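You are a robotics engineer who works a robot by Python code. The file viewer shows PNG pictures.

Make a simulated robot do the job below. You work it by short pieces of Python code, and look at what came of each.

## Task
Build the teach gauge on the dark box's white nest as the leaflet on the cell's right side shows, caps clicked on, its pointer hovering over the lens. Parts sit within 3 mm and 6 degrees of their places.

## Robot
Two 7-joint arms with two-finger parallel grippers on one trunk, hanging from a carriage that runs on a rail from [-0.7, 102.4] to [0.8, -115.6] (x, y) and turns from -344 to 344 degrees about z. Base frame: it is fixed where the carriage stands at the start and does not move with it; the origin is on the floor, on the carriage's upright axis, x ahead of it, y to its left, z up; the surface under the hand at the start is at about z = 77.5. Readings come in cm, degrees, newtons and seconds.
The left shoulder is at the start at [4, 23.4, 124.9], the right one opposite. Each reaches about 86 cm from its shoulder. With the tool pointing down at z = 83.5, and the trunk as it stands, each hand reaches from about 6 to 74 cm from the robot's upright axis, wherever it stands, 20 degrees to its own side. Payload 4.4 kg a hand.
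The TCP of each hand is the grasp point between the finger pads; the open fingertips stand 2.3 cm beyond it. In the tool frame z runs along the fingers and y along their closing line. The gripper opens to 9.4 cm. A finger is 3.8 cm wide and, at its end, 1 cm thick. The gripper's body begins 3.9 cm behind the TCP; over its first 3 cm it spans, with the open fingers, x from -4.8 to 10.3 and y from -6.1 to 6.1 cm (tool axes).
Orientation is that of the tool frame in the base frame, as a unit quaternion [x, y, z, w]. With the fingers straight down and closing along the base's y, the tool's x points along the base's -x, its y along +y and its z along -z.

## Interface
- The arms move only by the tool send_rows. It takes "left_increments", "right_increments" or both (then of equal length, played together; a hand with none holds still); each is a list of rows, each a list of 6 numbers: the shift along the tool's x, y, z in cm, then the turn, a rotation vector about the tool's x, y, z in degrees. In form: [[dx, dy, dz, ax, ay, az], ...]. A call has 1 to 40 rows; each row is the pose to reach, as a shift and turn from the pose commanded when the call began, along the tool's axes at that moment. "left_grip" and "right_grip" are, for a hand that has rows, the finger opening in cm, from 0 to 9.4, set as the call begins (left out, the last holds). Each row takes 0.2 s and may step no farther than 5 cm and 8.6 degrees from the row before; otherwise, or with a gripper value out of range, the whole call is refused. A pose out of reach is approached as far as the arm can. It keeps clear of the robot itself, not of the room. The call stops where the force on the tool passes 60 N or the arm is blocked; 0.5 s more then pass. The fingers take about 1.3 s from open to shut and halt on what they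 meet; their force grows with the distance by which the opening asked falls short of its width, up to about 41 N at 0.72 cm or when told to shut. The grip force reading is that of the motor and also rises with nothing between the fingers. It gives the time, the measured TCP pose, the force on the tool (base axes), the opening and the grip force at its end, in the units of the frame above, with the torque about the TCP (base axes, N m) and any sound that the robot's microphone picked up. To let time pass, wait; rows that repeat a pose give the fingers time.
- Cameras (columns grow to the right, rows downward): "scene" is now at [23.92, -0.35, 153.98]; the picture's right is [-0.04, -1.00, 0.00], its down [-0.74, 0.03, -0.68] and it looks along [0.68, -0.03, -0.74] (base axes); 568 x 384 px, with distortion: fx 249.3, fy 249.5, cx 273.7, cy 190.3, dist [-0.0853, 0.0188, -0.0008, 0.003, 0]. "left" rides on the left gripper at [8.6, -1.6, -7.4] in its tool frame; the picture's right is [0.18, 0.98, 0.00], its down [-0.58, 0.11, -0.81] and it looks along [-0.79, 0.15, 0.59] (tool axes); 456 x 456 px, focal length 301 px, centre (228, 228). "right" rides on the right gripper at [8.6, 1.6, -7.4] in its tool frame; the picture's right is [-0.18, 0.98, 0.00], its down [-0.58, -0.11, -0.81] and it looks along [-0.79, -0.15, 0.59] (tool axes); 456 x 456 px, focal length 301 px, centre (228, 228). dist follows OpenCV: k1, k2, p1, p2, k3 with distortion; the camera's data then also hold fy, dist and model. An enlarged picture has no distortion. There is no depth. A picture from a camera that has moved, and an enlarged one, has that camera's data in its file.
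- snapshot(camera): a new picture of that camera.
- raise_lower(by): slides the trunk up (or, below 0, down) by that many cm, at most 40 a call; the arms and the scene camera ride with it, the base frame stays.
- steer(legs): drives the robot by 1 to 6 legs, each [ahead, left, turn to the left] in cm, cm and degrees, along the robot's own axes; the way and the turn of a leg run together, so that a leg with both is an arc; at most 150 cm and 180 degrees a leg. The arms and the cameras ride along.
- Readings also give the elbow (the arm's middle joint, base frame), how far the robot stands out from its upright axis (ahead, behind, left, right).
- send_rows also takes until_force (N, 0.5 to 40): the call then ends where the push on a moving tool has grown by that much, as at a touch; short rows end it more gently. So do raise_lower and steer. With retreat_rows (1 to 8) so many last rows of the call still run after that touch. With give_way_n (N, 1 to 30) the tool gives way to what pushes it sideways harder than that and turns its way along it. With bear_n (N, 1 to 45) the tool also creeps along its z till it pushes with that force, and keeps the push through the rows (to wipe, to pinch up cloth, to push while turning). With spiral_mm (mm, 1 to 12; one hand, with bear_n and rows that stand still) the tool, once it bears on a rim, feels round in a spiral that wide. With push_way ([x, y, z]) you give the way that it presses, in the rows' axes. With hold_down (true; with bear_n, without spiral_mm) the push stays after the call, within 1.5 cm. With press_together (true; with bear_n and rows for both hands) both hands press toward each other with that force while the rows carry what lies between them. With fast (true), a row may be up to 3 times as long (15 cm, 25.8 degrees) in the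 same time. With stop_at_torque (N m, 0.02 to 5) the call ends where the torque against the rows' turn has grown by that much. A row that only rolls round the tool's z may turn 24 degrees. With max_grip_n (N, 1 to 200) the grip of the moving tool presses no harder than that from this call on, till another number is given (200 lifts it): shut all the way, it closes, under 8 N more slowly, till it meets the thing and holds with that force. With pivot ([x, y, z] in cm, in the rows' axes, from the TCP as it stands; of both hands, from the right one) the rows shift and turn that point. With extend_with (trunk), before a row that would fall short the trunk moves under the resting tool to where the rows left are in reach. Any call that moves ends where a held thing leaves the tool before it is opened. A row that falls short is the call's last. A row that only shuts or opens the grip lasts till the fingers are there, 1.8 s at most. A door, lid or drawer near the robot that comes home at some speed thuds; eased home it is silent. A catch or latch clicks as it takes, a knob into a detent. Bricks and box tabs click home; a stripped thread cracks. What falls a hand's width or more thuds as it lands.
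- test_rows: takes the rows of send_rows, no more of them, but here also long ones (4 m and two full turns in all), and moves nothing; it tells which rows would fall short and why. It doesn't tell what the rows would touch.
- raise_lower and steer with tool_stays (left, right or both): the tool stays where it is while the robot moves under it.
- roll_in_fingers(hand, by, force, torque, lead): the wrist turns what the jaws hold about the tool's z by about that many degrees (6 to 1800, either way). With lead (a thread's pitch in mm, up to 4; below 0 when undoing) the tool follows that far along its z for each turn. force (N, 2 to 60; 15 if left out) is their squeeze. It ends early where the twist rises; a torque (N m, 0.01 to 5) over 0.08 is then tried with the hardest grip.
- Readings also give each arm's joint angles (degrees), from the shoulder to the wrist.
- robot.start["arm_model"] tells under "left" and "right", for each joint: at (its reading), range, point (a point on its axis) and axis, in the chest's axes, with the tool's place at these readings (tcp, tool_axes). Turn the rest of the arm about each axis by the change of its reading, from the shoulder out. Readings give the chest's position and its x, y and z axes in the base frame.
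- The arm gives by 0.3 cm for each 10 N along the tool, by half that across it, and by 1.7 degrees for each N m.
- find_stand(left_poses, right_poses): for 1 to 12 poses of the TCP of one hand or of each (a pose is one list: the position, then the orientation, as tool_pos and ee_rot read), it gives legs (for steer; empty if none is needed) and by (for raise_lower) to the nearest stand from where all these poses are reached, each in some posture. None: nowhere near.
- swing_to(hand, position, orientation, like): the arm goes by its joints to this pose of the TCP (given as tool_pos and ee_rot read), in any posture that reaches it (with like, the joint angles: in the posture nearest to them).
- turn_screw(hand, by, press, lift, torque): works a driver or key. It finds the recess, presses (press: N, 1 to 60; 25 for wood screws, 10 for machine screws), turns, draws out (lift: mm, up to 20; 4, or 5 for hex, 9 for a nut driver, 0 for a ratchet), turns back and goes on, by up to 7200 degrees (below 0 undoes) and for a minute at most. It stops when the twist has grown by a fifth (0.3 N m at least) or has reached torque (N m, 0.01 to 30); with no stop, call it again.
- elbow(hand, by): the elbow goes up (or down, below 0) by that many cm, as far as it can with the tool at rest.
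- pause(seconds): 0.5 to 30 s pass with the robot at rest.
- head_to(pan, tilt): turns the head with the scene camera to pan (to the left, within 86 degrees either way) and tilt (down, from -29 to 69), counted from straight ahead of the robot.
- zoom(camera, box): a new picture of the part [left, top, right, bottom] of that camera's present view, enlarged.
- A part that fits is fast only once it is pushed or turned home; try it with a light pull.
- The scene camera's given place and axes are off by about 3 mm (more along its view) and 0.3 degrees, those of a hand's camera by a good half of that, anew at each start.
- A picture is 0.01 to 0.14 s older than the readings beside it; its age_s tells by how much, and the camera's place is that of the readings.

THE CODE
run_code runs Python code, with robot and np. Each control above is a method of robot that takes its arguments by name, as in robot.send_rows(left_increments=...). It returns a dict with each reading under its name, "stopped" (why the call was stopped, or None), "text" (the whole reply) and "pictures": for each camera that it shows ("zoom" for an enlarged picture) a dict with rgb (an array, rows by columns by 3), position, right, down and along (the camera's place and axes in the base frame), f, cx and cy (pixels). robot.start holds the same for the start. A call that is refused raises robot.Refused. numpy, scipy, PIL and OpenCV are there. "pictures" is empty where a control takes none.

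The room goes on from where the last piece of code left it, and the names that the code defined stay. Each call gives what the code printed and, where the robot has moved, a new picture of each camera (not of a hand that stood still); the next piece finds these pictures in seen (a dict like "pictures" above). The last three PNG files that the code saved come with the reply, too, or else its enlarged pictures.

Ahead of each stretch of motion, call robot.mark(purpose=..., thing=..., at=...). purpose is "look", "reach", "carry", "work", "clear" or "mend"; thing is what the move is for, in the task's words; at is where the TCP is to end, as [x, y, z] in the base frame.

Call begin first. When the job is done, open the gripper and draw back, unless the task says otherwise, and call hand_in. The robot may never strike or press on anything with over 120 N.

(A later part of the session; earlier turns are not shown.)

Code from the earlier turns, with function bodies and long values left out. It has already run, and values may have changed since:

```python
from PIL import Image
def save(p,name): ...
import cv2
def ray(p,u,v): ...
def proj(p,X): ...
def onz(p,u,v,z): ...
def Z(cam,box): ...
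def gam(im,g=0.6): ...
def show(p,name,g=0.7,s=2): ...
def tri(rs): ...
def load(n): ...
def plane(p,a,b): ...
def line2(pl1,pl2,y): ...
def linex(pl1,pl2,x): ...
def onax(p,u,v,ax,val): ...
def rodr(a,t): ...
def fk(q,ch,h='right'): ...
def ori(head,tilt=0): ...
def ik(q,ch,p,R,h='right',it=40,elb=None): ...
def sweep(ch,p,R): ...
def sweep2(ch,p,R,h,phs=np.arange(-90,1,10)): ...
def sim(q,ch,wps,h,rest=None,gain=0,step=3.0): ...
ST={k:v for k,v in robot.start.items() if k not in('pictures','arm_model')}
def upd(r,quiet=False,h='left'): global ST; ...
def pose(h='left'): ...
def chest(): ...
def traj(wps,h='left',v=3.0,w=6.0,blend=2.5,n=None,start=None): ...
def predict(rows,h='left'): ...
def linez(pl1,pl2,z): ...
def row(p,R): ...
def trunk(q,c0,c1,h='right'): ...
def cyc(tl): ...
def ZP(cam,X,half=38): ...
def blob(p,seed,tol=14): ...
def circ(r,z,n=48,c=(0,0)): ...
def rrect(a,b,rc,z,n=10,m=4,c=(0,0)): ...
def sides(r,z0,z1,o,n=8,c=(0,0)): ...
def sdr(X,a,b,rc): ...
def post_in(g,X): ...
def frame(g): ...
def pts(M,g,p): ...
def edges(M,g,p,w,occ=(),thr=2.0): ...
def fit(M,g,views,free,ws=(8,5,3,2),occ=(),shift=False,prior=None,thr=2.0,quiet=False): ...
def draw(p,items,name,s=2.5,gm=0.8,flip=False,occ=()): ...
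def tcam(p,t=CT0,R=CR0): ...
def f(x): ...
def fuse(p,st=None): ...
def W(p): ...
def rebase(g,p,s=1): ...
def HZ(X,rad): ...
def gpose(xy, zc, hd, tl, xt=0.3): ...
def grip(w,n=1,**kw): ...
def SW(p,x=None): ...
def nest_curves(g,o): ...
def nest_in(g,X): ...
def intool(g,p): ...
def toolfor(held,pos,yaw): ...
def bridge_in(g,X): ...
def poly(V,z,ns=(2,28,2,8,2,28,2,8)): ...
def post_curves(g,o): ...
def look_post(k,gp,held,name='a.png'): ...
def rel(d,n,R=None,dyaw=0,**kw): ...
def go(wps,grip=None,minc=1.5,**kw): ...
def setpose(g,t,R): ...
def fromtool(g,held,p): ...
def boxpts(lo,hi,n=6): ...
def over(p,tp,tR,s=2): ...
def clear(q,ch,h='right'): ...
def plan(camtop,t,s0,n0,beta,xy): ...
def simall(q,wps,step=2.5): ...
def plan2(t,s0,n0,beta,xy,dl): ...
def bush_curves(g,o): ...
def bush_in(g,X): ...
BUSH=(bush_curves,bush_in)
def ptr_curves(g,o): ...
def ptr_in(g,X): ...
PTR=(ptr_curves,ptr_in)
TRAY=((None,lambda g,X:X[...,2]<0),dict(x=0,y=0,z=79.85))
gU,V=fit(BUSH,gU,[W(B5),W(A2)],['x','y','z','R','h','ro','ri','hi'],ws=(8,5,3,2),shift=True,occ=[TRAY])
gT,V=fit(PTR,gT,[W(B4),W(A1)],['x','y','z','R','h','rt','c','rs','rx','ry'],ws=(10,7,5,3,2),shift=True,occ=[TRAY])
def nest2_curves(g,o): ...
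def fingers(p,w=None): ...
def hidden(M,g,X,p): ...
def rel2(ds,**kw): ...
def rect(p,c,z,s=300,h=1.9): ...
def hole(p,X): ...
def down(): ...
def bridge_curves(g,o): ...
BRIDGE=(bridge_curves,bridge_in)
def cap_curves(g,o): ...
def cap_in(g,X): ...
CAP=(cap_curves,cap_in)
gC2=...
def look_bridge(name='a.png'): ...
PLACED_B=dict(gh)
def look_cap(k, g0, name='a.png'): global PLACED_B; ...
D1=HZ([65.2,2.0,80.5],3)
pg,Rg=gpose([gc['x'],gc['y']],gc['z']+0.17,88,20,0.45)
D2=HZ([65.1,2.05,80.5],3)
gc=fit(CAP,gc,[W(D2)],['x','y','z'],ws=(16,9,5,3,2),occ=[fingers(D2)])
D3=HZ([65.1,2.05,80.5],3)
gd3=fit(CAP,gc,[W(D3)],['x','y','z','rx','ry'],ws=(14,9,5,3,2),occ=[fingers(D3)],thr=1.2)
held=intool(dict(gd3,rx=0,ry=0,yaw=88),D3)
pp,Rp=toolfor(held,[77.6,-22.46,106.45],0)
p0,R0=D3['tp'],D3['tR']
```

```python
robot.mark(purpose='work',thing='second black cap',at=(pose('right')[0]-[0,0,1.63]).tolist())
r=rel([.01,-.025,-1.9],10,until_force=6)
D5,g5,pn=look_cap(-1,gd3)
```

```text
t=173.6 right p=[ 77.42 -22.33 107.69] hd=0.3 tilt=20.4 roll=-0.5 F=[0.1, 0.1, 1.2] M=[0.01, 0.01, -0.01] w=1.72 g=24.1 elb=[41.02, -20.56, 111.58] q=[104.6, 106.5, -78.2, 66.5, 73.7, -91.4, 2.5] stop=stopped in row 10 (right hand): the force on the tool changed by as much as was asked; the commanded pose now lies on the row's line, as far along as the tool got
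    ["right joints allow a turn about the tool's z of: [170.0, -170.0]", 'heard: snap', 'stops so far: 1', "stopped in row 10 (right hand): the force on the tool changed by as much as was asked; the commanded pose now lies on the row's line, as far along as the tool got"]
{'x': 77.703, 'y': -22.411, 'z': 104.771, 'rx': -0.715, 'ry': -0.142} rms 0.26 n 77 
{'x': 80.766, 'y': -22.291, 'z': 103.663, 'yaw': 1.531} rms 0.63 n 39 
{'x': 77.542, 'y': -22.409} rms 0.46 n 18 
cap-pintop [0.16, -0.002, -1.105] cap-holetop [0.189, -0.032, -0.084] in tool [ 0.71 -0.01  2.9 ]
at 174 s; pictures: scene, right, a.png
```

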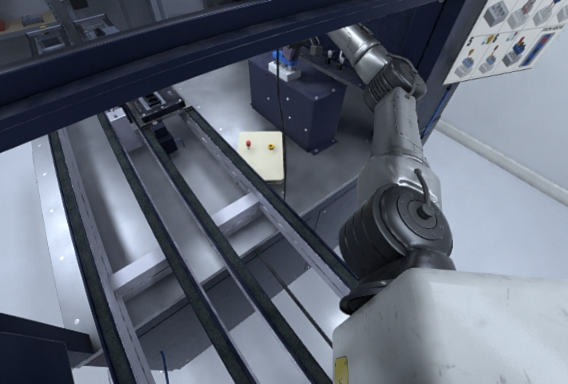

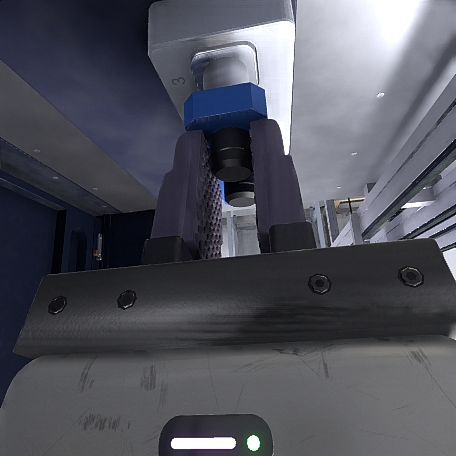

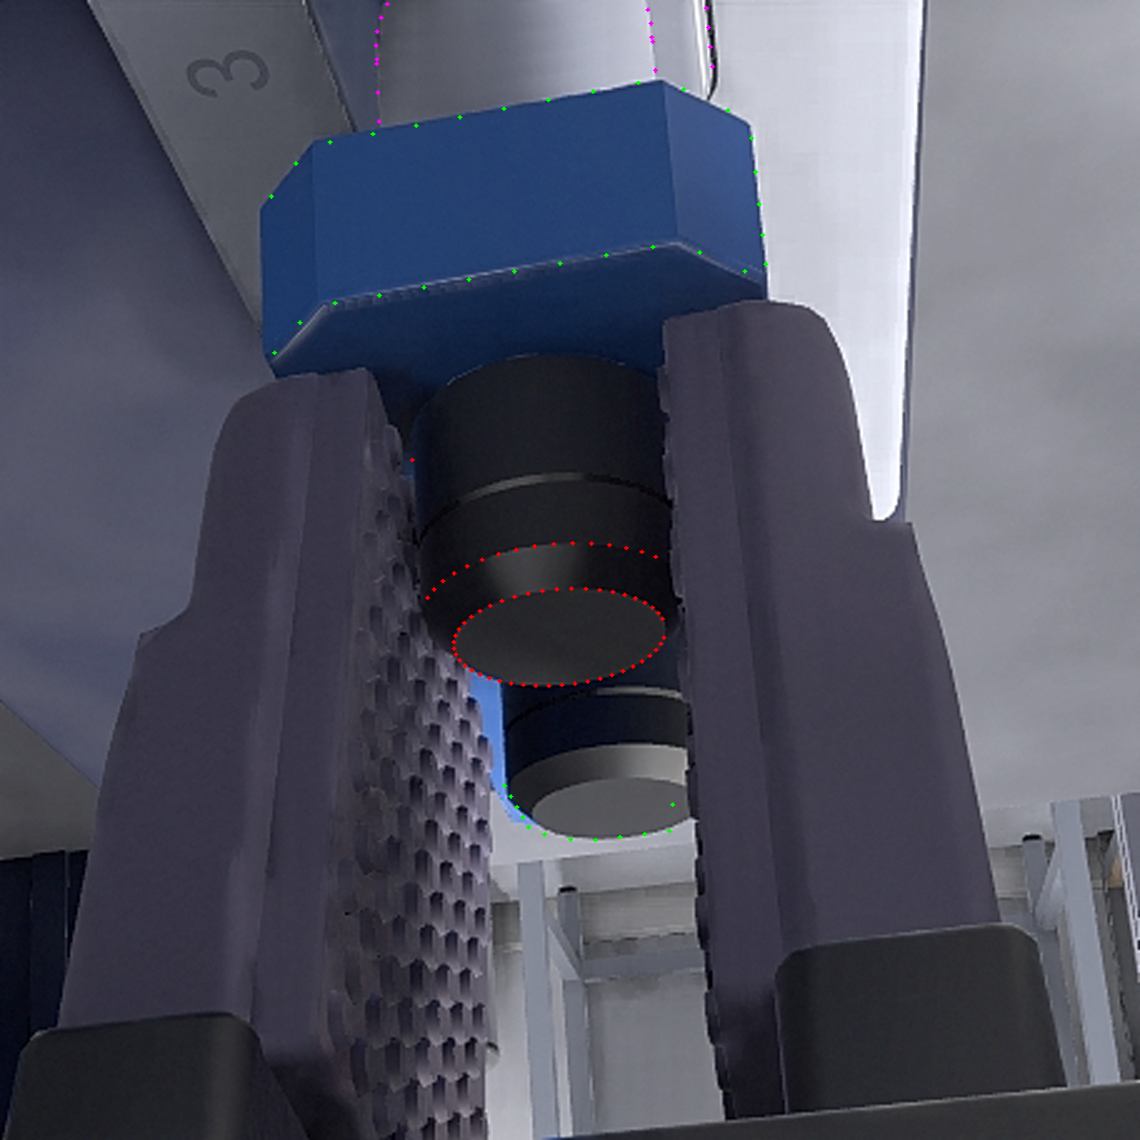

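```python
p0,R0=pose('right')
A0=Z('right',[135,15,325,205])
robot.mark(purpose='work',thing='second black cap',at=(p0+[0,0,.22]).tolist())
r=rel2([[0,0,.08],[0,0,.16],[0,0,.24]],until_force=4)
A1=Z('right',[135,15,325,205])
Image.fromarray(cv2.resize(np.hstack([gam(A0['rgb'],.7),gam(A1['rgb'],.7)]),None,fx=1.6,fy=1.6,interpolation=cv2.INTER_CUBIC)).save('a.png')
```

```text
t=174.6 right p=[ 77.21 -22.32 107.96] hd=0.3 tilt=20.3 roll=-0.5 F=[1.4, 0.3, -1.7] M=[0.02, 0.02, -0.02] w=1.72 g=23.8 elb=[41.25, -21.07, 111.77] q=[104.5, 106.5, -77.9, 66.6, 73.6, -91.6, 2.5] stop=None
    ["right joints allow a turn about the tool's z of: [170.0, -170.0]", 'stops so far: 1']
at 175 s; pictures: scene, a.png
```

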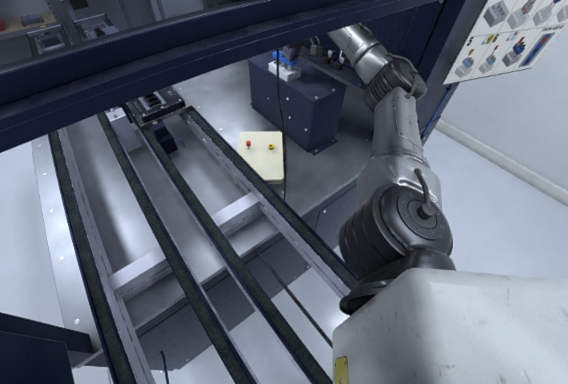

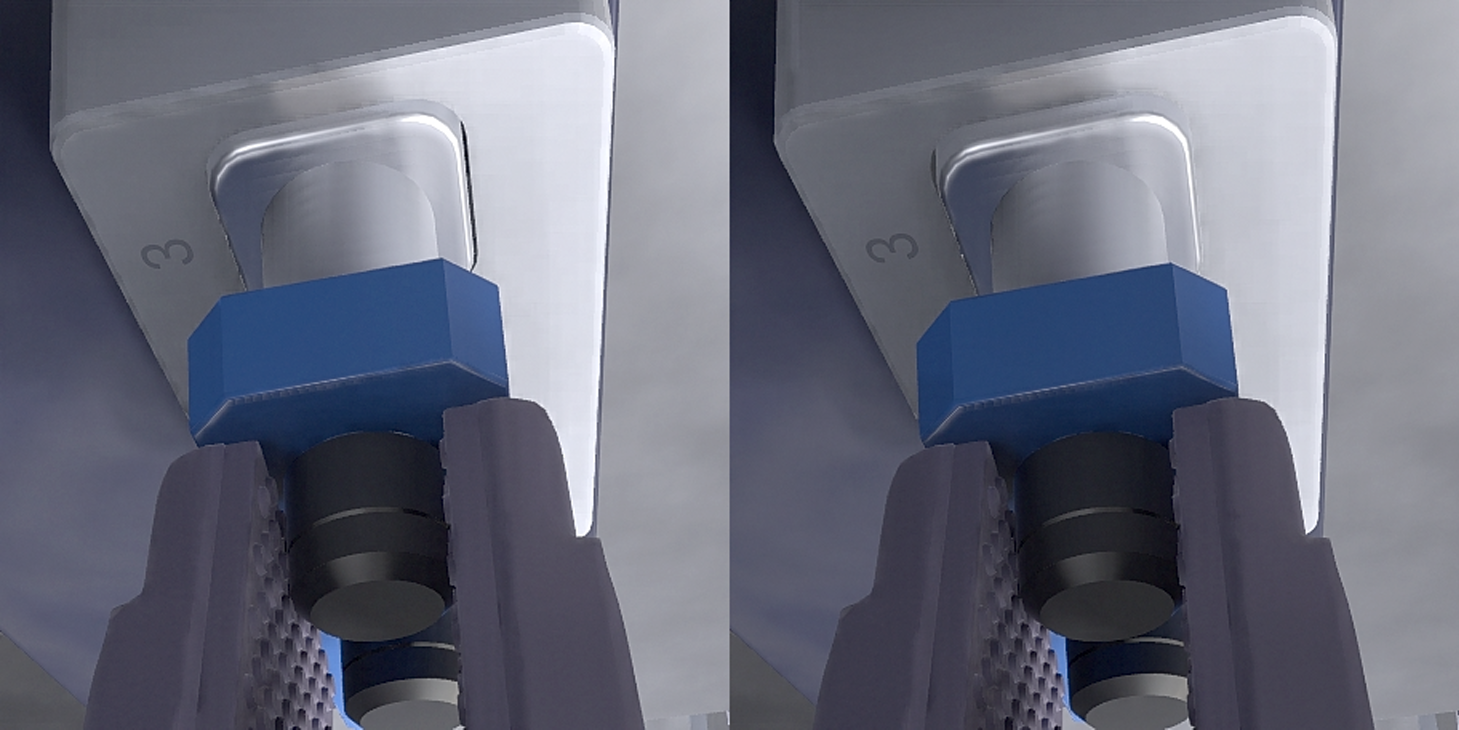

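```python
robot.mark(purpose='work',thing='second black cap',at=p0.tolist())
r=rel2([[0,0,-.11*i] for i in range(1,6)],until_force=6)
A2=Z('right',[135,15,325,205])
Image.fromarray(cv2.resize(np.hstack([gam(A0['rgb'],.7),gam(A2['rgb'],.7)]),None,fx=1.6,fy=1.6,interpolation=cv2.INTER_CUBIC)).save('a.png')
q0=np.array(ST['right_joint angles']);p0,R0=pose('right')
for hd,tl,hp in [(0,10,0),(-20,10,-15),(-20,8,-15),(-20,12,-15)]:
    print(hd,tl,hp)
    pg,Rg=gpose([70.2,-8.77],80.15,hd,tl,0.7)
    pp,Rp=gpose([84.1,-22.42],104.75,hp,tl,0.7)
    simall(q0,[('up',p0+[-0.3,0,4],R0),('out',[73,-11,110],ori(hd/2,14)),('pre',pg+[0,0,2.4],Rg),('g',pg,Rg),('up',pg+[0,0,8],Rg),('mid',[72,-8,103],ori(hd,tl)),('out',[79,-15,111.5],ori(hp,tl)),('over',pp+[0,0,3.5],Rp),('pl',pp,Rp)])
```

```text
t=176.4 right p=[ 77.23 -22.32 107.78] hd=0.3 tilt=20.3 roll=-0.5 F=[-0.4, -0.1, 0.2] M=[0.03, 0.0, -0.01] w=1.72 g=23.8 elb=[40.87, -21.12, 111.84] q=[104.4, 106.6, -78.1, 66.6, 73.8, -91.4, 2.5] stop=stopped in row 5 (right hand): the force on the tool changed by as much as was asked; the commanded pose now lies on the row's line, as far along as the tool got
    ["right joints allow a turn about the tool's z of: [170.0, -170.0]", 'stops so far: 1', "stopped in row 5 (right hand): the force on the tool changed by as much as was asked; the commanded pose now lies on the row's line, as far along as the tool got"]
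0 10 0
   up {'bar': 4.2} 0.0 [ 42. -20. 113.] [104. 104. -70.  65.  70. -98.   1.] -98
   out {'bar': 4.1} 0.0 [ 41. -21. 112.] [ 104.  106.  -78.   87.   78. -103.   24.] -103
   pre {'bar': 5.1} 0.0 [ 39. -22. 110.] [ 100.  110. -115.   93.   80.  -66.   33.] -100
   g {'bar': 9.3, 'box': 2.4} 0.0 [ 40. -22. 110.] [  99.  108. -119.   91.   81.  -61.   33.] -61
   up {'bar': 9.4} 0.0 [ 38. -23. 110.] [ 100.  111. -106.   95.   80.  -76.   32.] -76
   mid {'bar': 7.3} 0.0 [ 40. -21. 111.] [103. 108. -88.  92.  82. -95.  30.] -95
   out {'bar': 4.3} 0.0 [ 46. -17. 114.] [  91.   95.  -62.   61.   73. -105.    8.] -105
   over {'bar': -0.2, 'cable': 2.7} 1.02 [ 52.  -7. 120.] [115.  75. -54.  12.  35. -97. -23.] -105
   pl {'bar': 0.5, 'cable': 2.7} 0.41 [ 52.  -8. 118.] [107.  77. -54.  12.  42. -94. -23.] -95
-20 10 -15
   up {'bar': 4.2} 0.0 [ 42. -20. 113.] [104. 104. -70.  65.  70. -98.   1.] -98
   out {'bar': 4.1} 0.0 [ 41. -21. 112.] [ 104.  106.  -78.   87.   76. -104.   34.] -104
   pre {'bar': 5.1} 0.0 [ 40. -22. 110.] [  99.  109. -115.   93.   78.  -68.   55.] -101
   g {'bar': 8.9} 0.0 [ 40. -21. 110.] [  99.  107. -119.   92.   78.  -64.   55.] -64
   up {'bar': 9.1} 0.0 [ 39. -22. 110.] [ 100.  111. -106.   95.   78.  -78.   53.] -78
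   mid {'bar': 7.3} 0.0 [ 41. -21. 111.] [103. 107. -88.  93.  79. -97.  50.] -97
   out {'bar': 4.0} 0.0 [ 46. -17. 115.] [  84.   95.  -57.   62.   72. -105.   24.] -105
   over {'bar': -0.1, 'cable': 2.5} 0.8 [ 52.  -7. 120.] [114.  75. -48.  12.  28. -96.  -9.] -105
   pl {'bar': 0.7, 'cable': 2.5} 0.19 [ 53.  -7. 118.] [105.  76. -47.  12.  35. -94.  -8.] -95
-20 8 -15
   up {'bar': 4.2} 0.0 [ 42. -20. 113.] [104. 104. -70.  65.  70. -98.   1.] -98
   out {'bar': 4.1} 0.0 [ 41. -21. 112.] [ 104.  106.  -78.   87.   76. -104.   34.] -104
   pre {'bar': 5.1} 0.0 [ 40. -22. 110.] [  99.  108. -115.   92.   80.  -69.   53.] -101
   g {'bar': 8.7, 'box': 2.8} 0.0 [ 41. -21. 110.] [  98.  107. -119.   90.   81.  -64.   54.] -64
   up {'bar': 8.9} 0.0 [ 39. -22. 111.] [ 100.  110. -106.   94.   80.  -79.   52.] -79
   mid {'bar': 7.4} 0.0 [ 41. -21. 111.] [103. 106. -88.  91.  80. -99.  50.] -99
   out {'bar': 3.0} 0.0 [ 46. -16. 116.] [  67.   95.  -42.   60.   75. -105.   23.] -105
   over {'bar': -2.6, 'cable': 2.6} 1.43 [ 52.  -7. 120.] [-40. 107.  20.  12. 114. -90.  -6.] -105
   pl {'bar': -0.7, 'cable': 2.6} 0.83 [ 52.  -7. 119.] [-46. 106.  19.  12. 121. -87.  -6.] -88
-20 12 -15
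   up {'bar': 4.2} 0.0 [ 42. -20. 113.] [104. 104. -70.  65.  70. -98.   1.] -98
   out {'bar': 4.1} 0.0 [ 41. -21. 112.] [ 104.  106.  -78.   87.   76. -104.   34.] -104
   pre {'bar': 5.1} 0.0 [ 39. -22. 110.] [  99.  109. -115.   95.   75.  -67.   56.] -101
   g {'bar': 9.1} 0.0 [ 40. -22. 110.] [  99.  108. -119.   93.   75.  -63.   57.] -63
   up {'bar': 9.3} 0.0 [ 38. -23. 110.] [ 100.  111. -106.   97.   76.  -77.   54.] -77
   mid {'bar': 7.3} 0.0 [ 40. -21. 111.] [102. 107. -89.  94.  78. -96.  51.] -96
   out {'bar': 4.8} 0.0 [ 46. -17. 114.] [ 101.   96.  -71.   64.   69. -105.   24.] -105
   over {'bar': -0.5, 'cable': 2.6} 0.16 [ 52.  -7. 120.] [118.  75. -65.  12.  41. -94.  -8.] -104
   pl {'bar': 1.5} 0.0 [ 51. -10. 116.] [101.  82. -61.  23.  53. -94.  -2.] -95
at 176 s; pictures: scene, a.png
```

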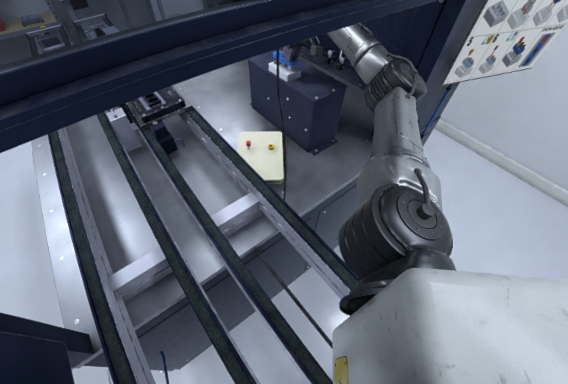

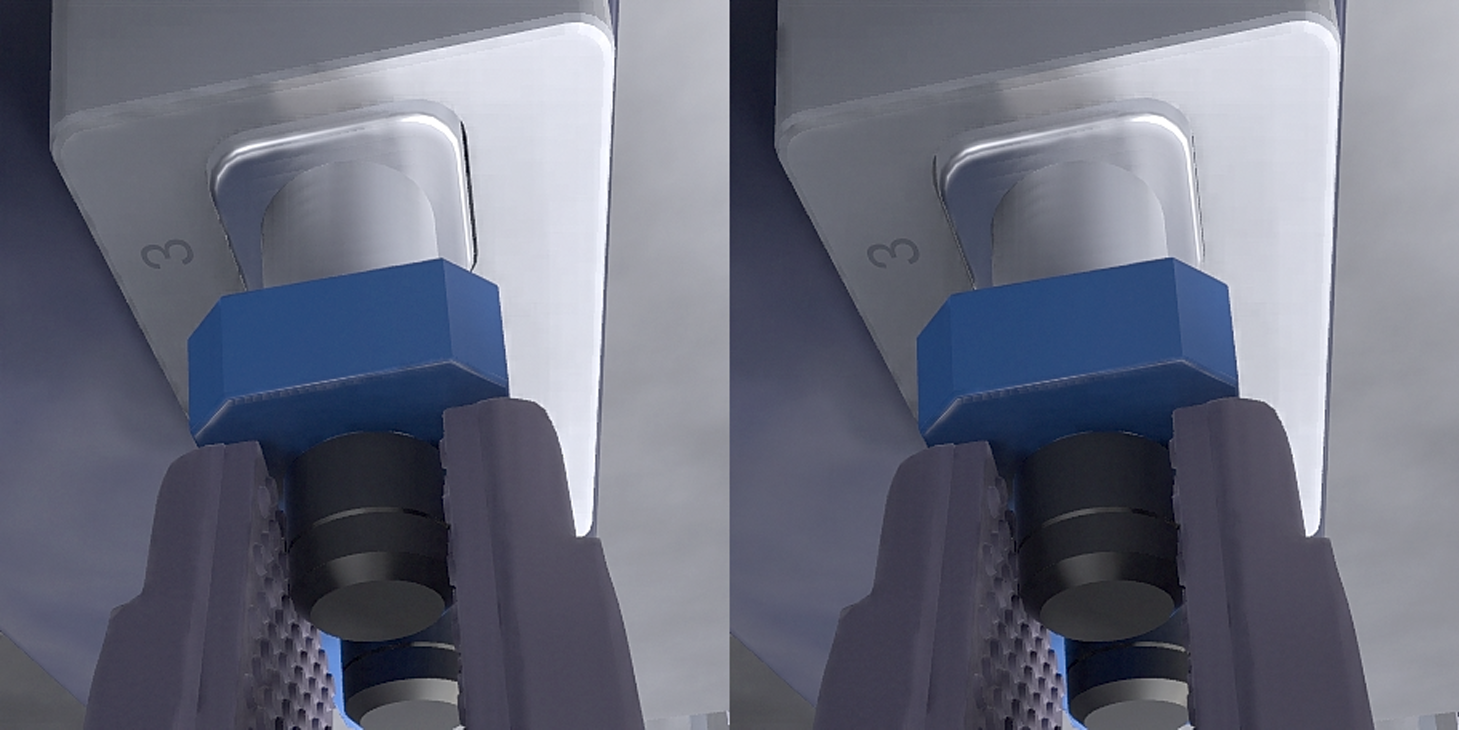

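```python
for hd,tl,hp,xt in [(-15,15,-15,.7),(-15,15,-25,.7),(-15,17,-20,.8),(-15,19,-20,.9)]:
    print(hd,tl,hp,xt,'rise',(1.9-xt)*np.sin(np.radians(tl)))
    pg,Rg=gpose([70.2,-8.77],80.1,hd,tl,xt)
    pp,Rp=gpose([84.1,-22.42],104.7,hp,tl,xt)
    q1=simall(q0,[('up',p0+[-0.3,0,4],R0),('out',[73,-11,110],ori(hd/2,17)),('g',pg,Rg),('mid',[72,-8,103],ori(hd,tl)),('out',[81,-15,110.5],ori(hp,tl)),('over',pp+[0,0,3.0],Rp),('pl',pp,Rp)])
print('pointer')
for hd,tl,hp,xt in [(0,18,-15,0),(0,22,-15,0),(10,25,-15,0)]:
    print(hd,tl,hp,xt)
    pg,Rg=gpose([74.85,-2.53],81.3,hd,tl,xt)
    pp2,Rp2=gpose([84.1,-22.42],105.3,hp,tl,xt)
    simall(q1,[('up',pp+[-0.3,0,3.5],Rp),('out',[78,-12,110],ori(hd/2,tl)),('g',pg,Rg),('mid',[75,-4,103],ori(hd,tl)),('out',[81,-14,113.5],ori(hp,tl)),('over',pp2+[0,0,5.5],Rp2),('pl',pp2,Rp2)])
```

```text
-15 15 -15 0.7 rise 0.3105828541230249
   up {'bar': 4.2} 0.0 [ 42. -20. 113.] [104. 104. -70.  65.  70. -98.   1.] -98
   out {'bar': 4.0} 0.0 [ 41. -21. 112.] [ 104.  107.  -78.   89.   75. -101.   32.] -101
   g {'bar': 5.1} 0.0 [ 39. -22. 110.] [ 100.  110. -120.   95.   72.  -61.   54.] -98
   mid {'bar': 7.4} 0.0 [ 40. -22. 111.] [103. 109. -89.  96.  76. -94.  47.] -94
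   out {'bar': 5.1} 0.0 [ 47. -16. 114.] [ 106.   94.  -78.   61.   68. -100.   23.] -100
   over {'bar': 2.5} 0.0 [ 51. -11. 117.] [112.  84. -72.  29.  55. -95.   0.] -99
   pl {'bar': 3.2} 0.0 [ 50. -13. 115.] [104.  87. -74.  33.  64. -92.   4.] -93
-15 15 -25 0.7 rise 0.3105828541230249
   up {'bar': 4.2} 0.0 [ 42. -20. 113.] [104. 104. -70.  65.  70. -98.   1.] -98
   out {'bar': 4.0} 0.0 [ 41. -21. 112.] [ 104.  107.  -78.   89.   75. -101.   32.] -101
   g {'bar': 5.1} 0.0 [ 39. -22. 110.] [ 100.  110. -120.   95.   72.  -61.   54.] -98
   mid {'bar': 7.4} 0.0 [ 40. -22. 111.] [103. 109. -89.  96.  76. -94.  47.] -94
   out {'bar': 5.0} 0.0 [ 47. -16. 114.] [ 106.   94.  -78.   61.   66. -101.   33.] -101
   over {'bar': 2.5} 0.0 [ 51. -11. 117.] [111.  83. -73.  29.  53. -95.  11.] -100
   pl {'bar': 3.2} 0.0 [ 50. -12. 115.] [104.  87. -75.  34.  62. -92.  14.] -94
-15 17 -20 0.8 rise 0.3216088751950104
   up {'bar': 4.2} 0.0 [ 42. -20. 113.] [104. 104. -70.  65.  70. -98.   1.] -98
   out {'bar': 4.0} 0.0 [ 41. -21. 112.] [ 104.  107.  -78.   89.   75. -101.   32.] -101
   g {'bar': 5.1} 0.0 [ 39. -22. 110.] [ 100.  110. -120.   96.   69.  -60.   56.] -97
   mid {'bar': 7.4} 0.0 [ 39. -22. 111.] [103. 109. -89.  98.  74. -92.  47.] -92
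   out {'bar': 5.2} 0.0 [ 46. -16. 114.] [106.  95. -78.  63.  67. -99.  29.] -99
   over {'bar': 3.2} 0.0 [ 50. -12. 116.] [110.  86. -73.  34.  56. -94.   8.] -98
   pl {'bar': 3.7} 0.0 [ 49. -13. 115.] [104.  89. -76.  38.  64. -90.  11.] -92
-15 19 -20 0.9 rise 0.32556815445715664
   up {'bar': 4.2} 0.0 [ 42. -20. 113.] [104. 104. -70.  65.  70. -98.   1.] -98
   out {'bar': 4.0} 0.0 [ 41. -21. 112.] [ 104.  107.  -78.   89.   75. -101.   32.] -101
   g {'bar': 5.1} 0.0 [ 38. -22. 110.] [ 100.  111. -120.   97.   66.  -59.   57.] -97
   mid {'bar': 7.4} 0.0 [ 39. -22. 111.] [103. 110. -89.  99.  73. -91.  48.] -91
   out {'bar': 5.4} 0.0 [ 46. -17. 113.] [105.  96. -78.  65.  66. -97.  30.] -97
   over {'bar': 3.7} 0.0 [ 49. -13. 115.] [109.  88. -73.  38.  57. -93.  10.] -96
   pl {'bar': 4.1} 0.0 [ 48. -14. 114.] [104.  91. -77.  41.  65. -89.  13.] -91
pointer
0 18 -15 0
   up {'bar': 3.7} 0.0 [ 49. -13. 115.] [109.  88. -72.  39.  57. -94.  10.] -94
   out {'bar': 4.7} 0.0 [ 44. -19. 113.] [104. 101. -78.  76.  75. -97.  18.] -97
   g {'bar': 5.9} 0.0 [ 44. -19. 111.] [  94.  101. -115.   93.   74.  -55.   45.] -93
   mid {'bar': 7.2} 0.0 [ 42. -20. 112.] [102. 104. -90.  94.  77. -87.  35.] -87
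   out {'bar': 4.6} 0.0 [ 47. -16. 114.] [ 108.   93.  -74.   63.   64. -102.   24.] -102
   over {'bar': 2.9} 0.0 [ 50. -12. 116.] [113.  86. -68.  36.  51. -98.   3.] -102
   pl {'bar': 3.6} 0.0 [ 48. -15. 114.] [103.  92. -75.  43.  66. -91.   9.] -96
0 22 -15 0
   up {'bar': 3.7} 0.0 [ 49. -13. 115.] [109.  88. -72.  39.  57. -94.  10.] -94
   out {'bar': 4.8} 0.0 [ 43. -20. 112.] [104. 103. -79.  79.  74. -93.  19.] -95
   g {'bar': 6.0} 0.0 [ 43. -20. 111.] [  95.  103. -116.   95.   69.  -53.   49.] -90
   mid {'bar': 7.6} 0.0 [ 42. -21. 111.] [103. 106. -91.  96.  75. -84.  36.] -84
   out {'bar': 4.6} 0.0 [ 46. -17. 114.] [107.  95. -75.  67.  64. -99.  26.] -99
   over {'bar': 4.0} 0.0 [ 48. -14. 115.] [111.  90. -69.  44.  55. -96.   7.] -98
   pl {'bar': 4.5} 0.0 [ 46. -16. 114.] [104.  95. -78.  50.  67. -87.  12.] -93
10 25 -15 0
   up {'bar': 3.7} 0.0 [ 49. -13. 115.] [109.  88. -72.  39.  57. -94.  10.] -94
   out {'bar': 4.8} 0.0 [ 42. -20. 112.] [104. 104. -79.  81.  75. -89.  14.] -94
   g {'bar': 6.0} 0.0 [ 42. -21. 111.] [  97.  105. -118.   96.   70.  -48.   37.] -86
   mid {'bar': 7.9} 0.0 [ 41. -21. 111.] [103. 107. -91.  97.  77. -79.  26.] -79
   out {'bar': 4.6} 0.0 [ 46. -17. 113.] [106.  97. -75.  70.  64. -96.  27.] -96
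   over {'bar': 4.5} 0.0 [ 47. -15. 115.] [109.  92. -70.  49.  57. -93.   9.] -96
   pl {'bar': 5.0} 0.0 [ 45. -17. 113.] [104.  97. -79.  54.  67. -85.  14.] -90
at 176 s; pictures: none, as the robot has not moved
```

```python
robot.mark(purpose='clear',thing='second black cap',at=(p0+[-0.5,0,4]).tolist())
grip(3.3)
pg,Rg=gpose([70.2,-8.77],80.1,-15,16,0.7)
robot.mark(purpose='reach',thing='yellow bush',at=pg.tolist())
go([(p0+[-0.6,0,4.4],R0),([73.5,-11.5,110],ori(-7,18)),(pg+[0.3,.8,15],Rg),(pg+[0,0,2.0],Rg)],blend=1.5)
E1=HZ([70.2,-8.77,80.6],3)
gu=fit(BUSH,gU,[W(E1)],['x','y'],ws=(25,16,9,5,3,2),occ=[fingers(E1),TRAY])
gu=fit(BUSH,gu,[W(E1)],['x','y','z','rx','ry'],ws=(4,3,2),occ=[fingers(E1),TRAY])
draw(W(E1),[(BUSH,gu)],'a.png',occ=[fingers(E1),TRAY],s=2)
S2=ZP('scene',[80.9,-22.4,103],32);show(S2,'c.png',0.8,2)
```

```text
t=177.1 right p=[ 77.23 -22.32 107.78] hd=0.3 tilt=20.3 roll=-0.5 F=[0.3, 1.0, -0.7] M=[0.02, 0.0, 0.01] w=3.29 g=0.0 elb=[40.87, -21.12, 111.84] q=[104.4, 106.6, -78.1, 66.6, 73.8, -91.4, 2.5] stop=None
    ['left_mean force: [0.29, 0.19, 0.13]', 'right_mean force: [0.01, -0.13, 0.31]', "right joints allow a turn about the tool's z of: [170.0, -170.0]", 'stops so far: 1']
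pred right [ 38.39 -22.52 109.84] [  99.8  111.  -116.1   97.1   70.8  -63.7   54. ] ('bar', 3.9) 0.0
t=181.2 right p=[70.37 -8.86 84.81] hd=-15.2 tilt=15.8 roll=0.0 F=[-0.1, -0.2, -0.6] M=[0.0, 0.0, 0.03] w=3.29 g=0.2 elb=[38.48, -22.66, 109.96] q=[99.2, 111.0, -116.0, 96.9, 71.1, -63.2, 54.1] stop=None
    ["right joints allow a turn about the tool's z of: [120.0, -230.0]", 'stops so far: 1']
{'x': 70.301, 'y': -8.833} rms 0.47 n 177 
{'x': 70.251, 'y': -8.812, 'z': 81.081, 'rx': 0.146, 'ry': -0.079} rms 0.40 n 177
at 181 s; pictures: scene, right, a.png, c.png
```

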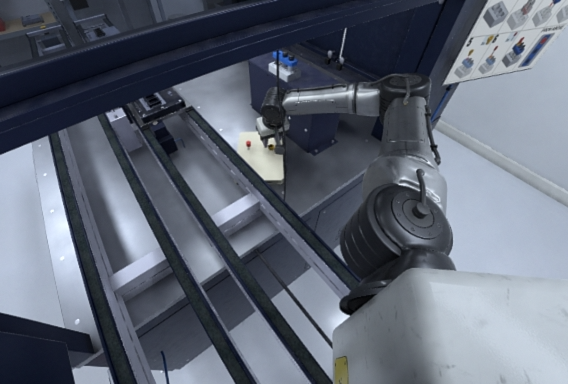

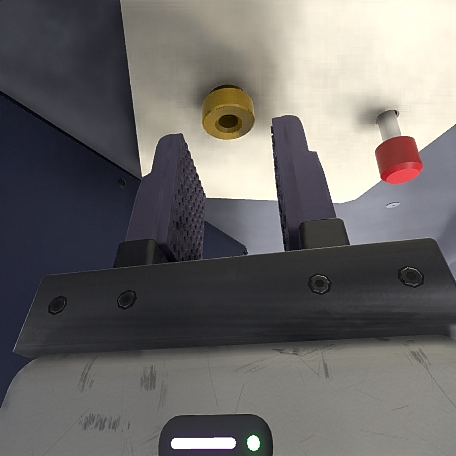

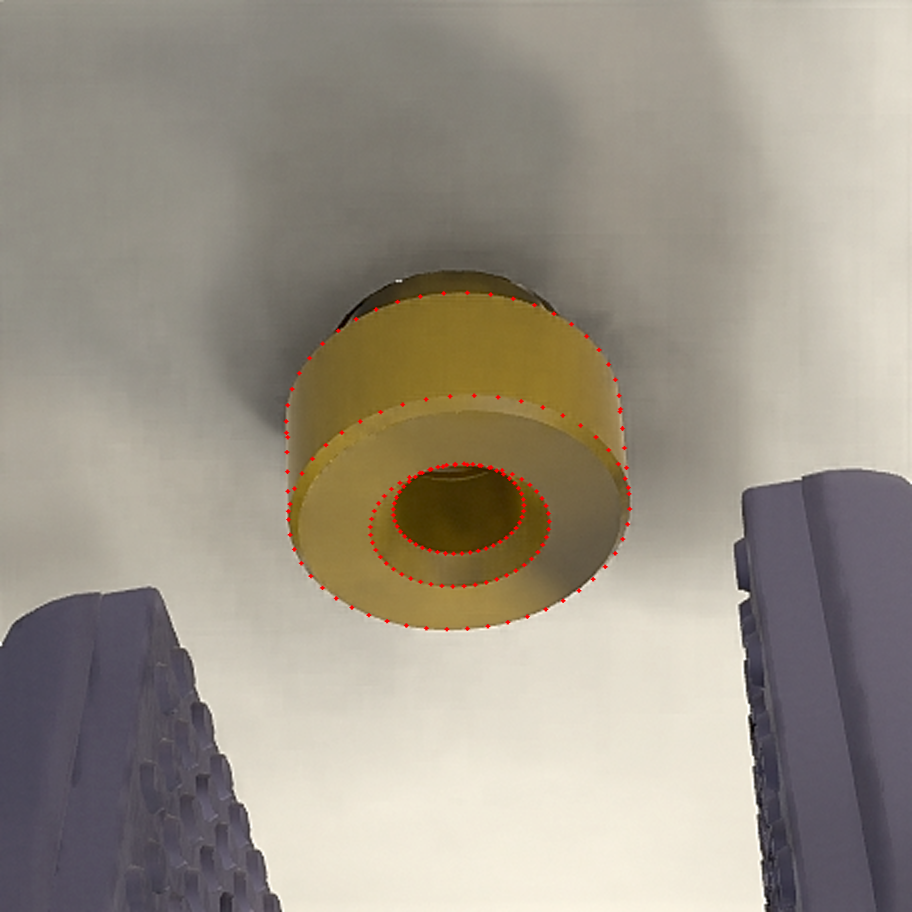

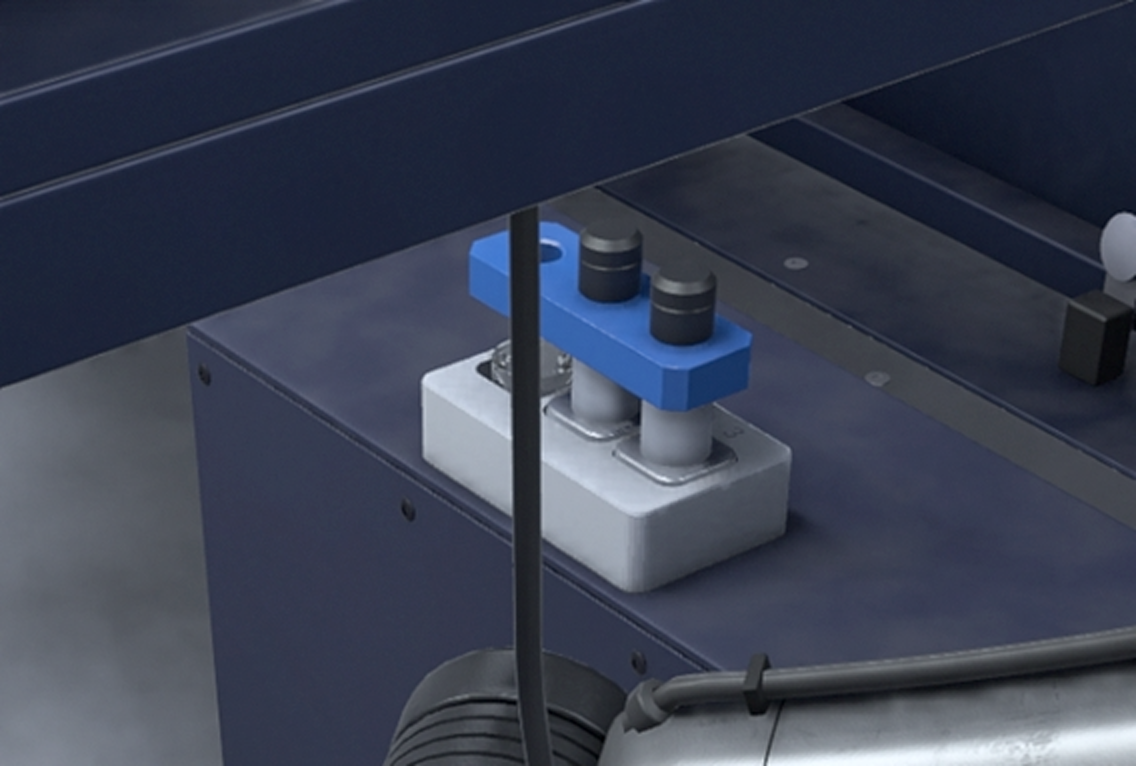

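```python
T1=HZ([74.85,-2.53,81.7],2.8)
gt1=fit(PTR,gT,[W(T1)],['x','y'],ws=(25,16,9,5,3),occ=[fingers(T1),TRAY]);gt1=fit(PTR,gt1,[W(T1)],['x','y','z','rx','ry'],ws=(4,3,2),occ=[fingers(T1),TRAY])
pg,Rg=gpose([gu['x'],gu['y']],gu['z']-gu['h']-0.05,-15,16,0.7)
go([(pg,Rg)],start=(E1['tp'],E1['tR']),n=5,until_force=4)
E2=HZ([70.2,-8.77,80.6],3)
gu=fit(BUSH,gu,[W(E2)],['x','y','z'],ws=(16,9,5,3,2),occ=[fingers(E2),TRAY])
print(intool(gu,E2)[0],'corner below top',(E2['tp']+E2['tR']@[1.9,0,2.3])[2]-gu['z'])
draw(W(E2),[(BUSH,gu)],'a.png',occ=[fingers(E2),TRAY],s=2)
```

```text
{'x': 74.88, 'y': -2.52} rms 0.50 n 140 
{'x': 74.93, 'y': -2.511, 'z': 83.123, 'rx': 1.261, 'ry': -1.556} rms 0.42 n 141 
pred right [ 39.03 -22.09 110.02] [  99.2  109.7 -119.3   95.3   70.9  -59.9   54.7] ('box', 3.4) 0.0
t=182.5 right p=[70.42 -8.86 83.06] hd=-15.2 tilt=15.8 roll=0.0 F=[-0.1, -0.2, -0.5] M=[0.01, -0.02, 0.0] w=3.29 g=0.1 elb=[38.95, -22.16, 109.65] q=[99.7, 110.2, -119.0, 95.8, 70.7, -60.7, 54.8] stop=None
    ["right joints allow a turn about the tool's z of: [120.0, -230.0]", 'stops so far: 1']
{'x': 70.28, 'y': -8.864, 'z': 81.131} rms 0.44 n 166 
[0.6  0.   1.85] corner below top -0.7903569131308359
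at 183 s; pictures: scene, right, a.png
```

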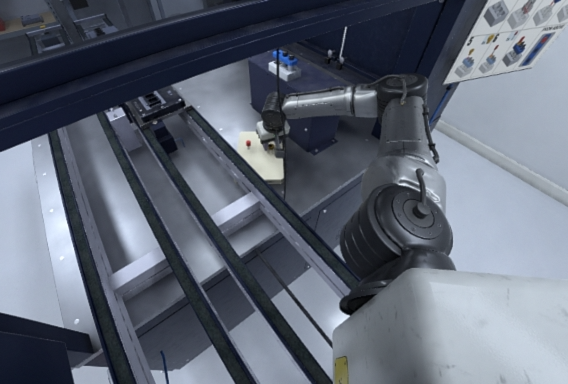

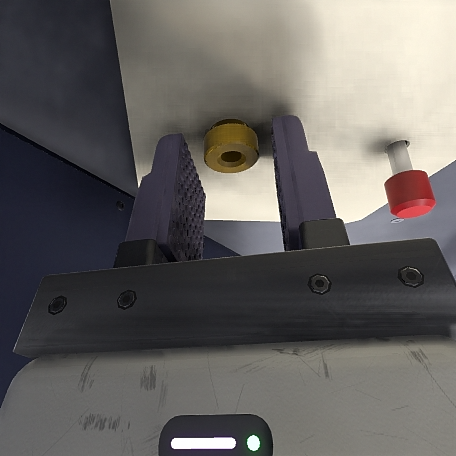

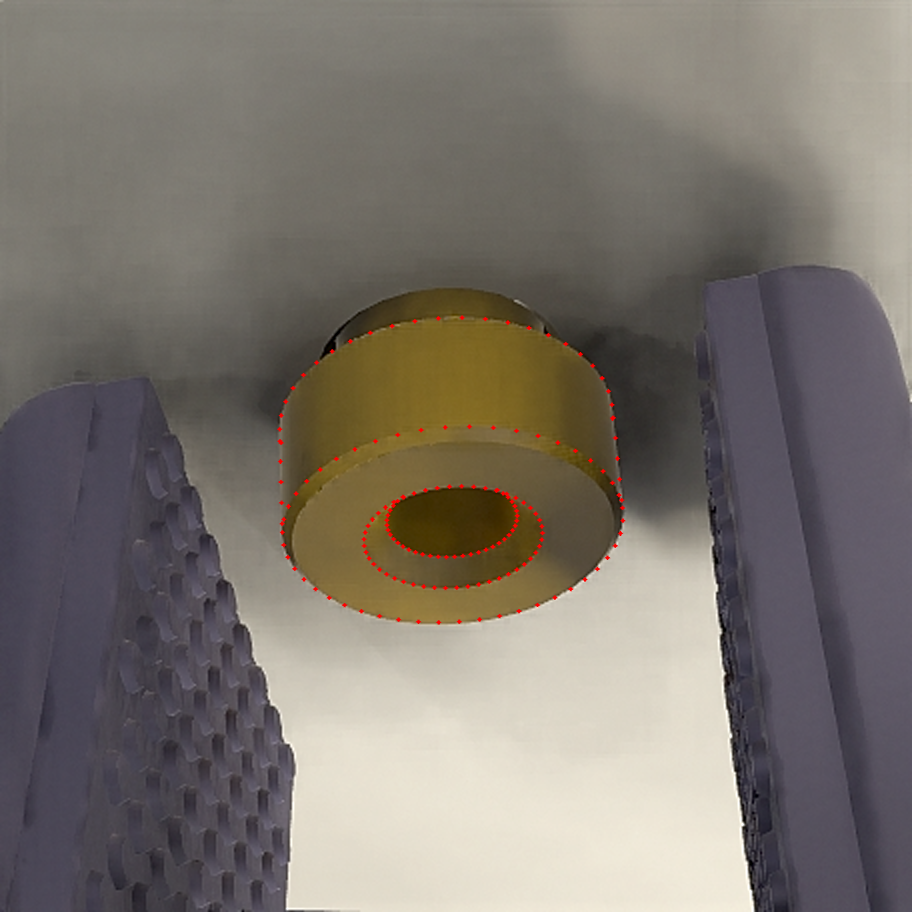

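```python
r=rel2([[0,0,-.17]]*6,right_grip=0,max_grip_n=25)
E3=HZ([70.2,-8.77,80.6],3)
gu3=fit(BUSH,gu,[W(E3)],['x','y','z','rx','ry'],ws=(16,9,5,3,2),occ=[fingers(E3),TRAY])
print(intool(gu3,E3)[0],'corner below top',(E3['tp']+E3['tR']@[1.9,0,2.3])[2]-gu3['z'])
draw(W(E3),[(BUSH,gu3)],'a.png',occ=[fingers(E3),TRAY],s=2)
```

```text
t=183.8 right p=[70.28 -8.74 82.82] hd=-15.2 tilt=15.8 roll=0.0 F=[-0.4, -0.1, 0.1] M=[0.01, 0.01, 0.04] w=2.1 g=21.9 elb=[38.93, -22.14, 109.71] q=[99.6, 110.1, -119.3, 95.7, 70.7, -60.3, 54.9] stop=None
    ['left_mean force: [-0.13, -0.07, 0.05]', 'right_mean force: [-0.21, 0.03, 0.09]', "right joints allow a turn about the tool's z of: [120.0, -230.0]", 'stops so far: 1']
{'x': 69.351, 'y': -8.414, 'z': 81.745, 'rx': 8.566, 'ry': -1.121} rms 0.67 n 67 
[1.18 0.19 0.76] corner below top -1.6756171292217914
at 184 s; pictures: scene, right, a.png
```

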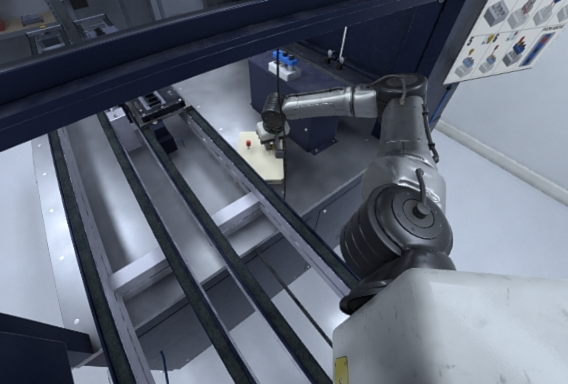

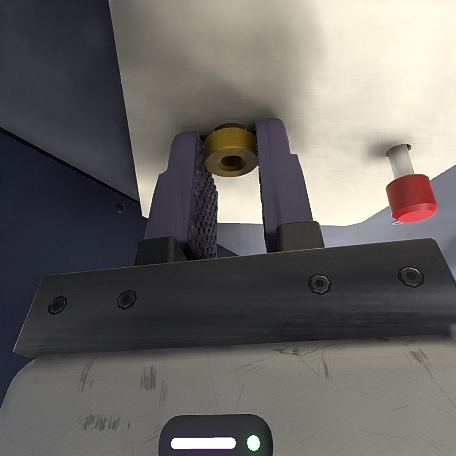

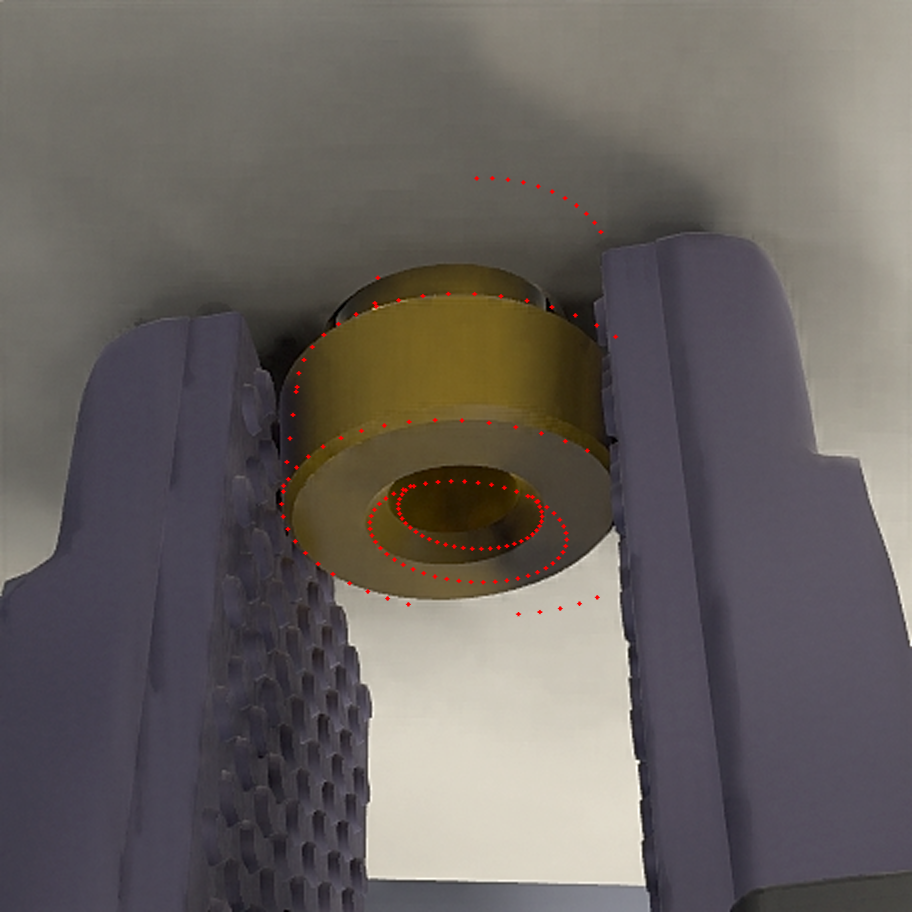

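```python
h2=intool(gu,E2);g0=fromtool(gu,h2,E3);g0['z']+=.17
gu3=fit(BUSH,g0,[W(E3)],['x','y'],ws=(12,8,5),occ=[fingers(E3),TRAY])
gu3=fit(BUSH,gu3,[W(E3)],['x','y','z','rx','ry'],ws=(4,3,2),occ=[fingers(E3),TRAY])
print(intool(gu3,E3)[0],'corner below top',(E3['tp']+E3['tR']@[1.9,0,2.3])[2]-gu3['z'])
draw(W(E3),[(BUSH,gu3)],'a.png',occ=[fingers(E3),TRAY],s=2)
# gauge as the scene camera sees it now
S2=ZP('scene',[80.9,-22.4,103],32);w=SW(S2)
b0=dict(PLACED_B,x=80.85,y=-22.47,z=103.5,yaw=0,rx=0,ry=0)
def caps_of(b):
    t,R=frame(b);return [(CAP,dict(gC2,**dict(zip('xyz',t+R@[d,0,1.2])),rx=b['rx'],ry=b['ry'])) for d in (0.02,-3.27)]
bS=fit(BRIDGE,b0,[w],['x','y','yaw'],ws=(6,4,3,2),occ=caps_of(b0))
draw(w,[(BRIDGE,bS)]+caps_of(bS),'b.png',s=2);print(bS)
```

```text
{'x': 70.166, 'y': -8.836} rms 0.64 n 131 
{'x': 70.125, 'y': -8.816, 'z': 81.06, 'rx': -0.047, 'ry': -0.167} rms 0.42 n 132 
[ 0.55 -0.    1.65] corner below top -0.9903261982572218
{'x': 81.028, 'y': -22.758, 'yaw': 0.154} rms 0.48 n 138 
{'x': 81.02783589921228, 'y': -22.75849050373062, 'z': 103.5, 'yaw': 0.15428344531294338, 'L1': 4.9, 'L2': 4.9, 'B': 1.59, 'c': 0.49066186098897324, 'h': 1.2, 'pitch': 3.25, 'rs': 0.541, 'rb': 0.724, 'ch': 0.08, 'rx': 0, 'ry': 0}
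at 184 s; pictures: a.png, b.png
```

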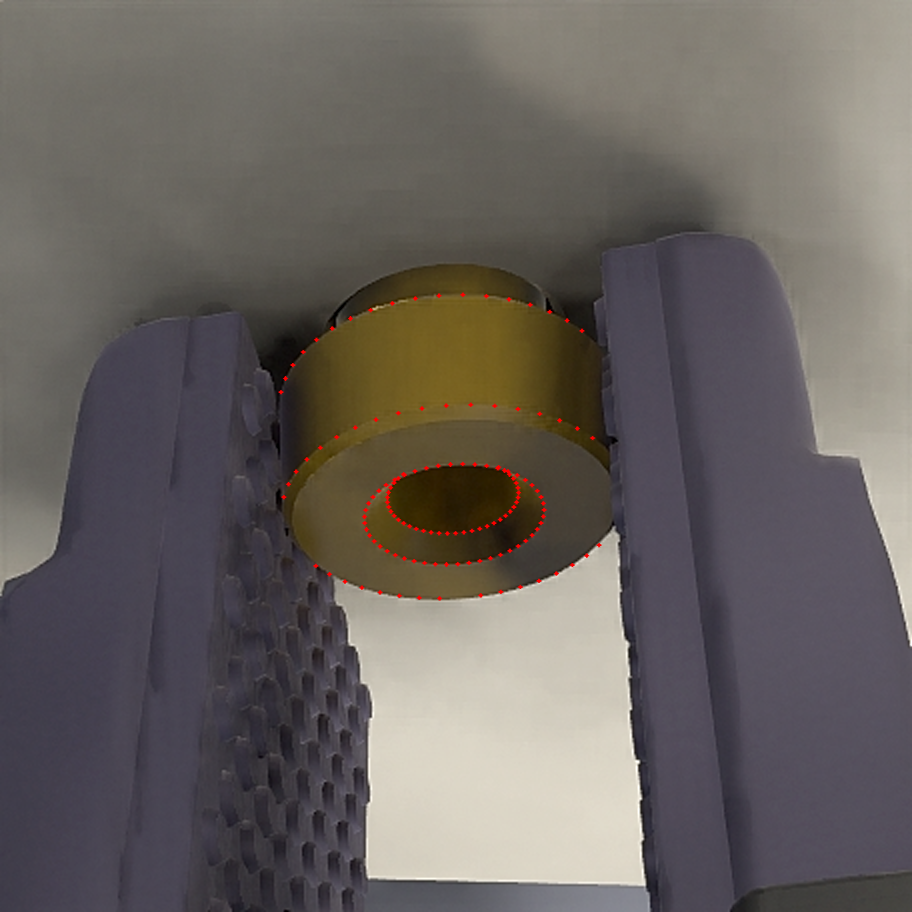

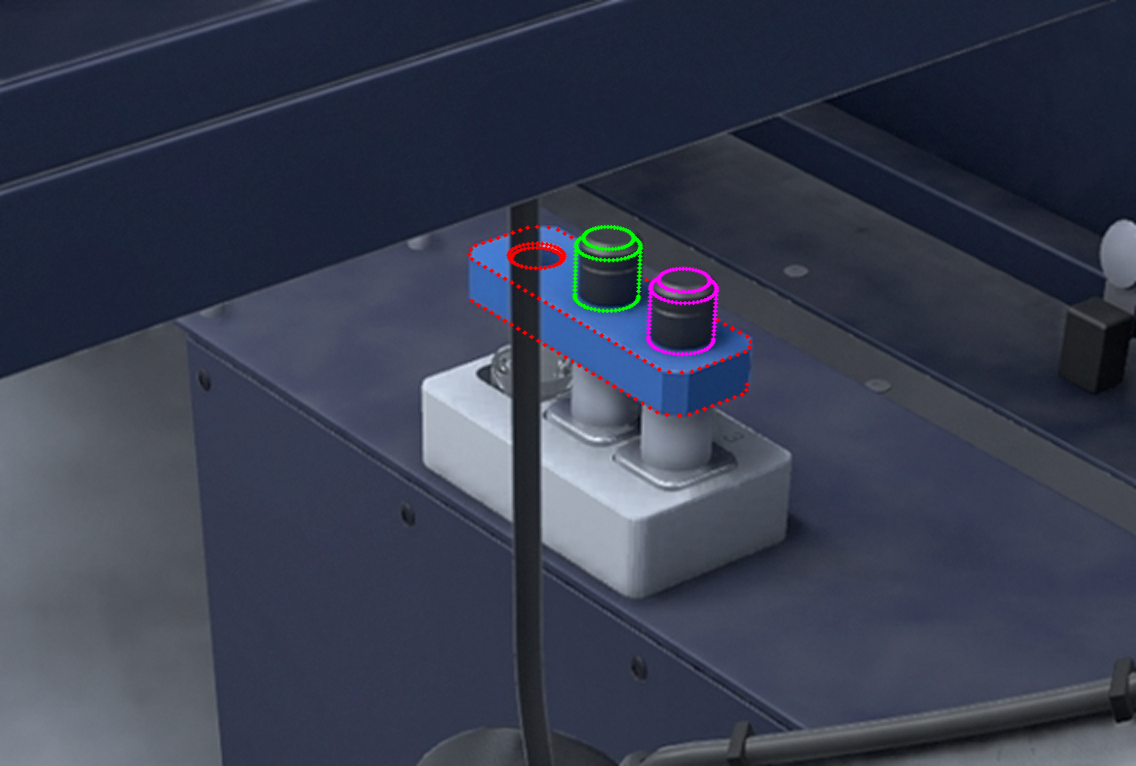

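```python
held=intool(dict(gu3,rx=0,ry=0,yaw=-15),E3)
pp,Rp=toolfor(held,[84.1,-22.53,107.65],-15);print(pp)
p0,R0=E3['tp'],E3['tR']
robot.mark(purpose='carry',thing='yellow bush',at=(pp-[0,0,2.0]).tolist())
go([(p0+[0,0,8],R0),([72.5,-8.5,103],Rp),([81,-15,110.8],Rp),(pp+[0,0,1.5],Rp),(pp,Rp)],blend=1.4,start=(p0,R0))
E4=HZ([82.6,-22.5,105.6],4.6);show(E4,'a.png',.8,2.5)
```

```text
[ 84.18 -22.55 109.39]
pred right [ 50.11 -11.92 115.71] [108.3  85.5 -72.   31.8  58.1 -93.6   2.5] ('bar', 3.2) 0.0
t=188.1 right p=[ 84.17 -22.51 109.33] hd=-15.0 tilt=16.1 roll=0.0 F=[-0.4, -0.2, -0.5] M=[0.01, 0.0, 0.02] w=2.1 g=21.8 elb=[49.68, -11.91, 115.4] q=[104.0, 86.2, -67.7, 33.0, 58.0, -93.5, 2.8] stop=None
    ["right joints allow a turn about the tool's z of: [170.0, -170.0]", 'stops so far: 1']
at 188 s; pictures: scene, right, a.png
```

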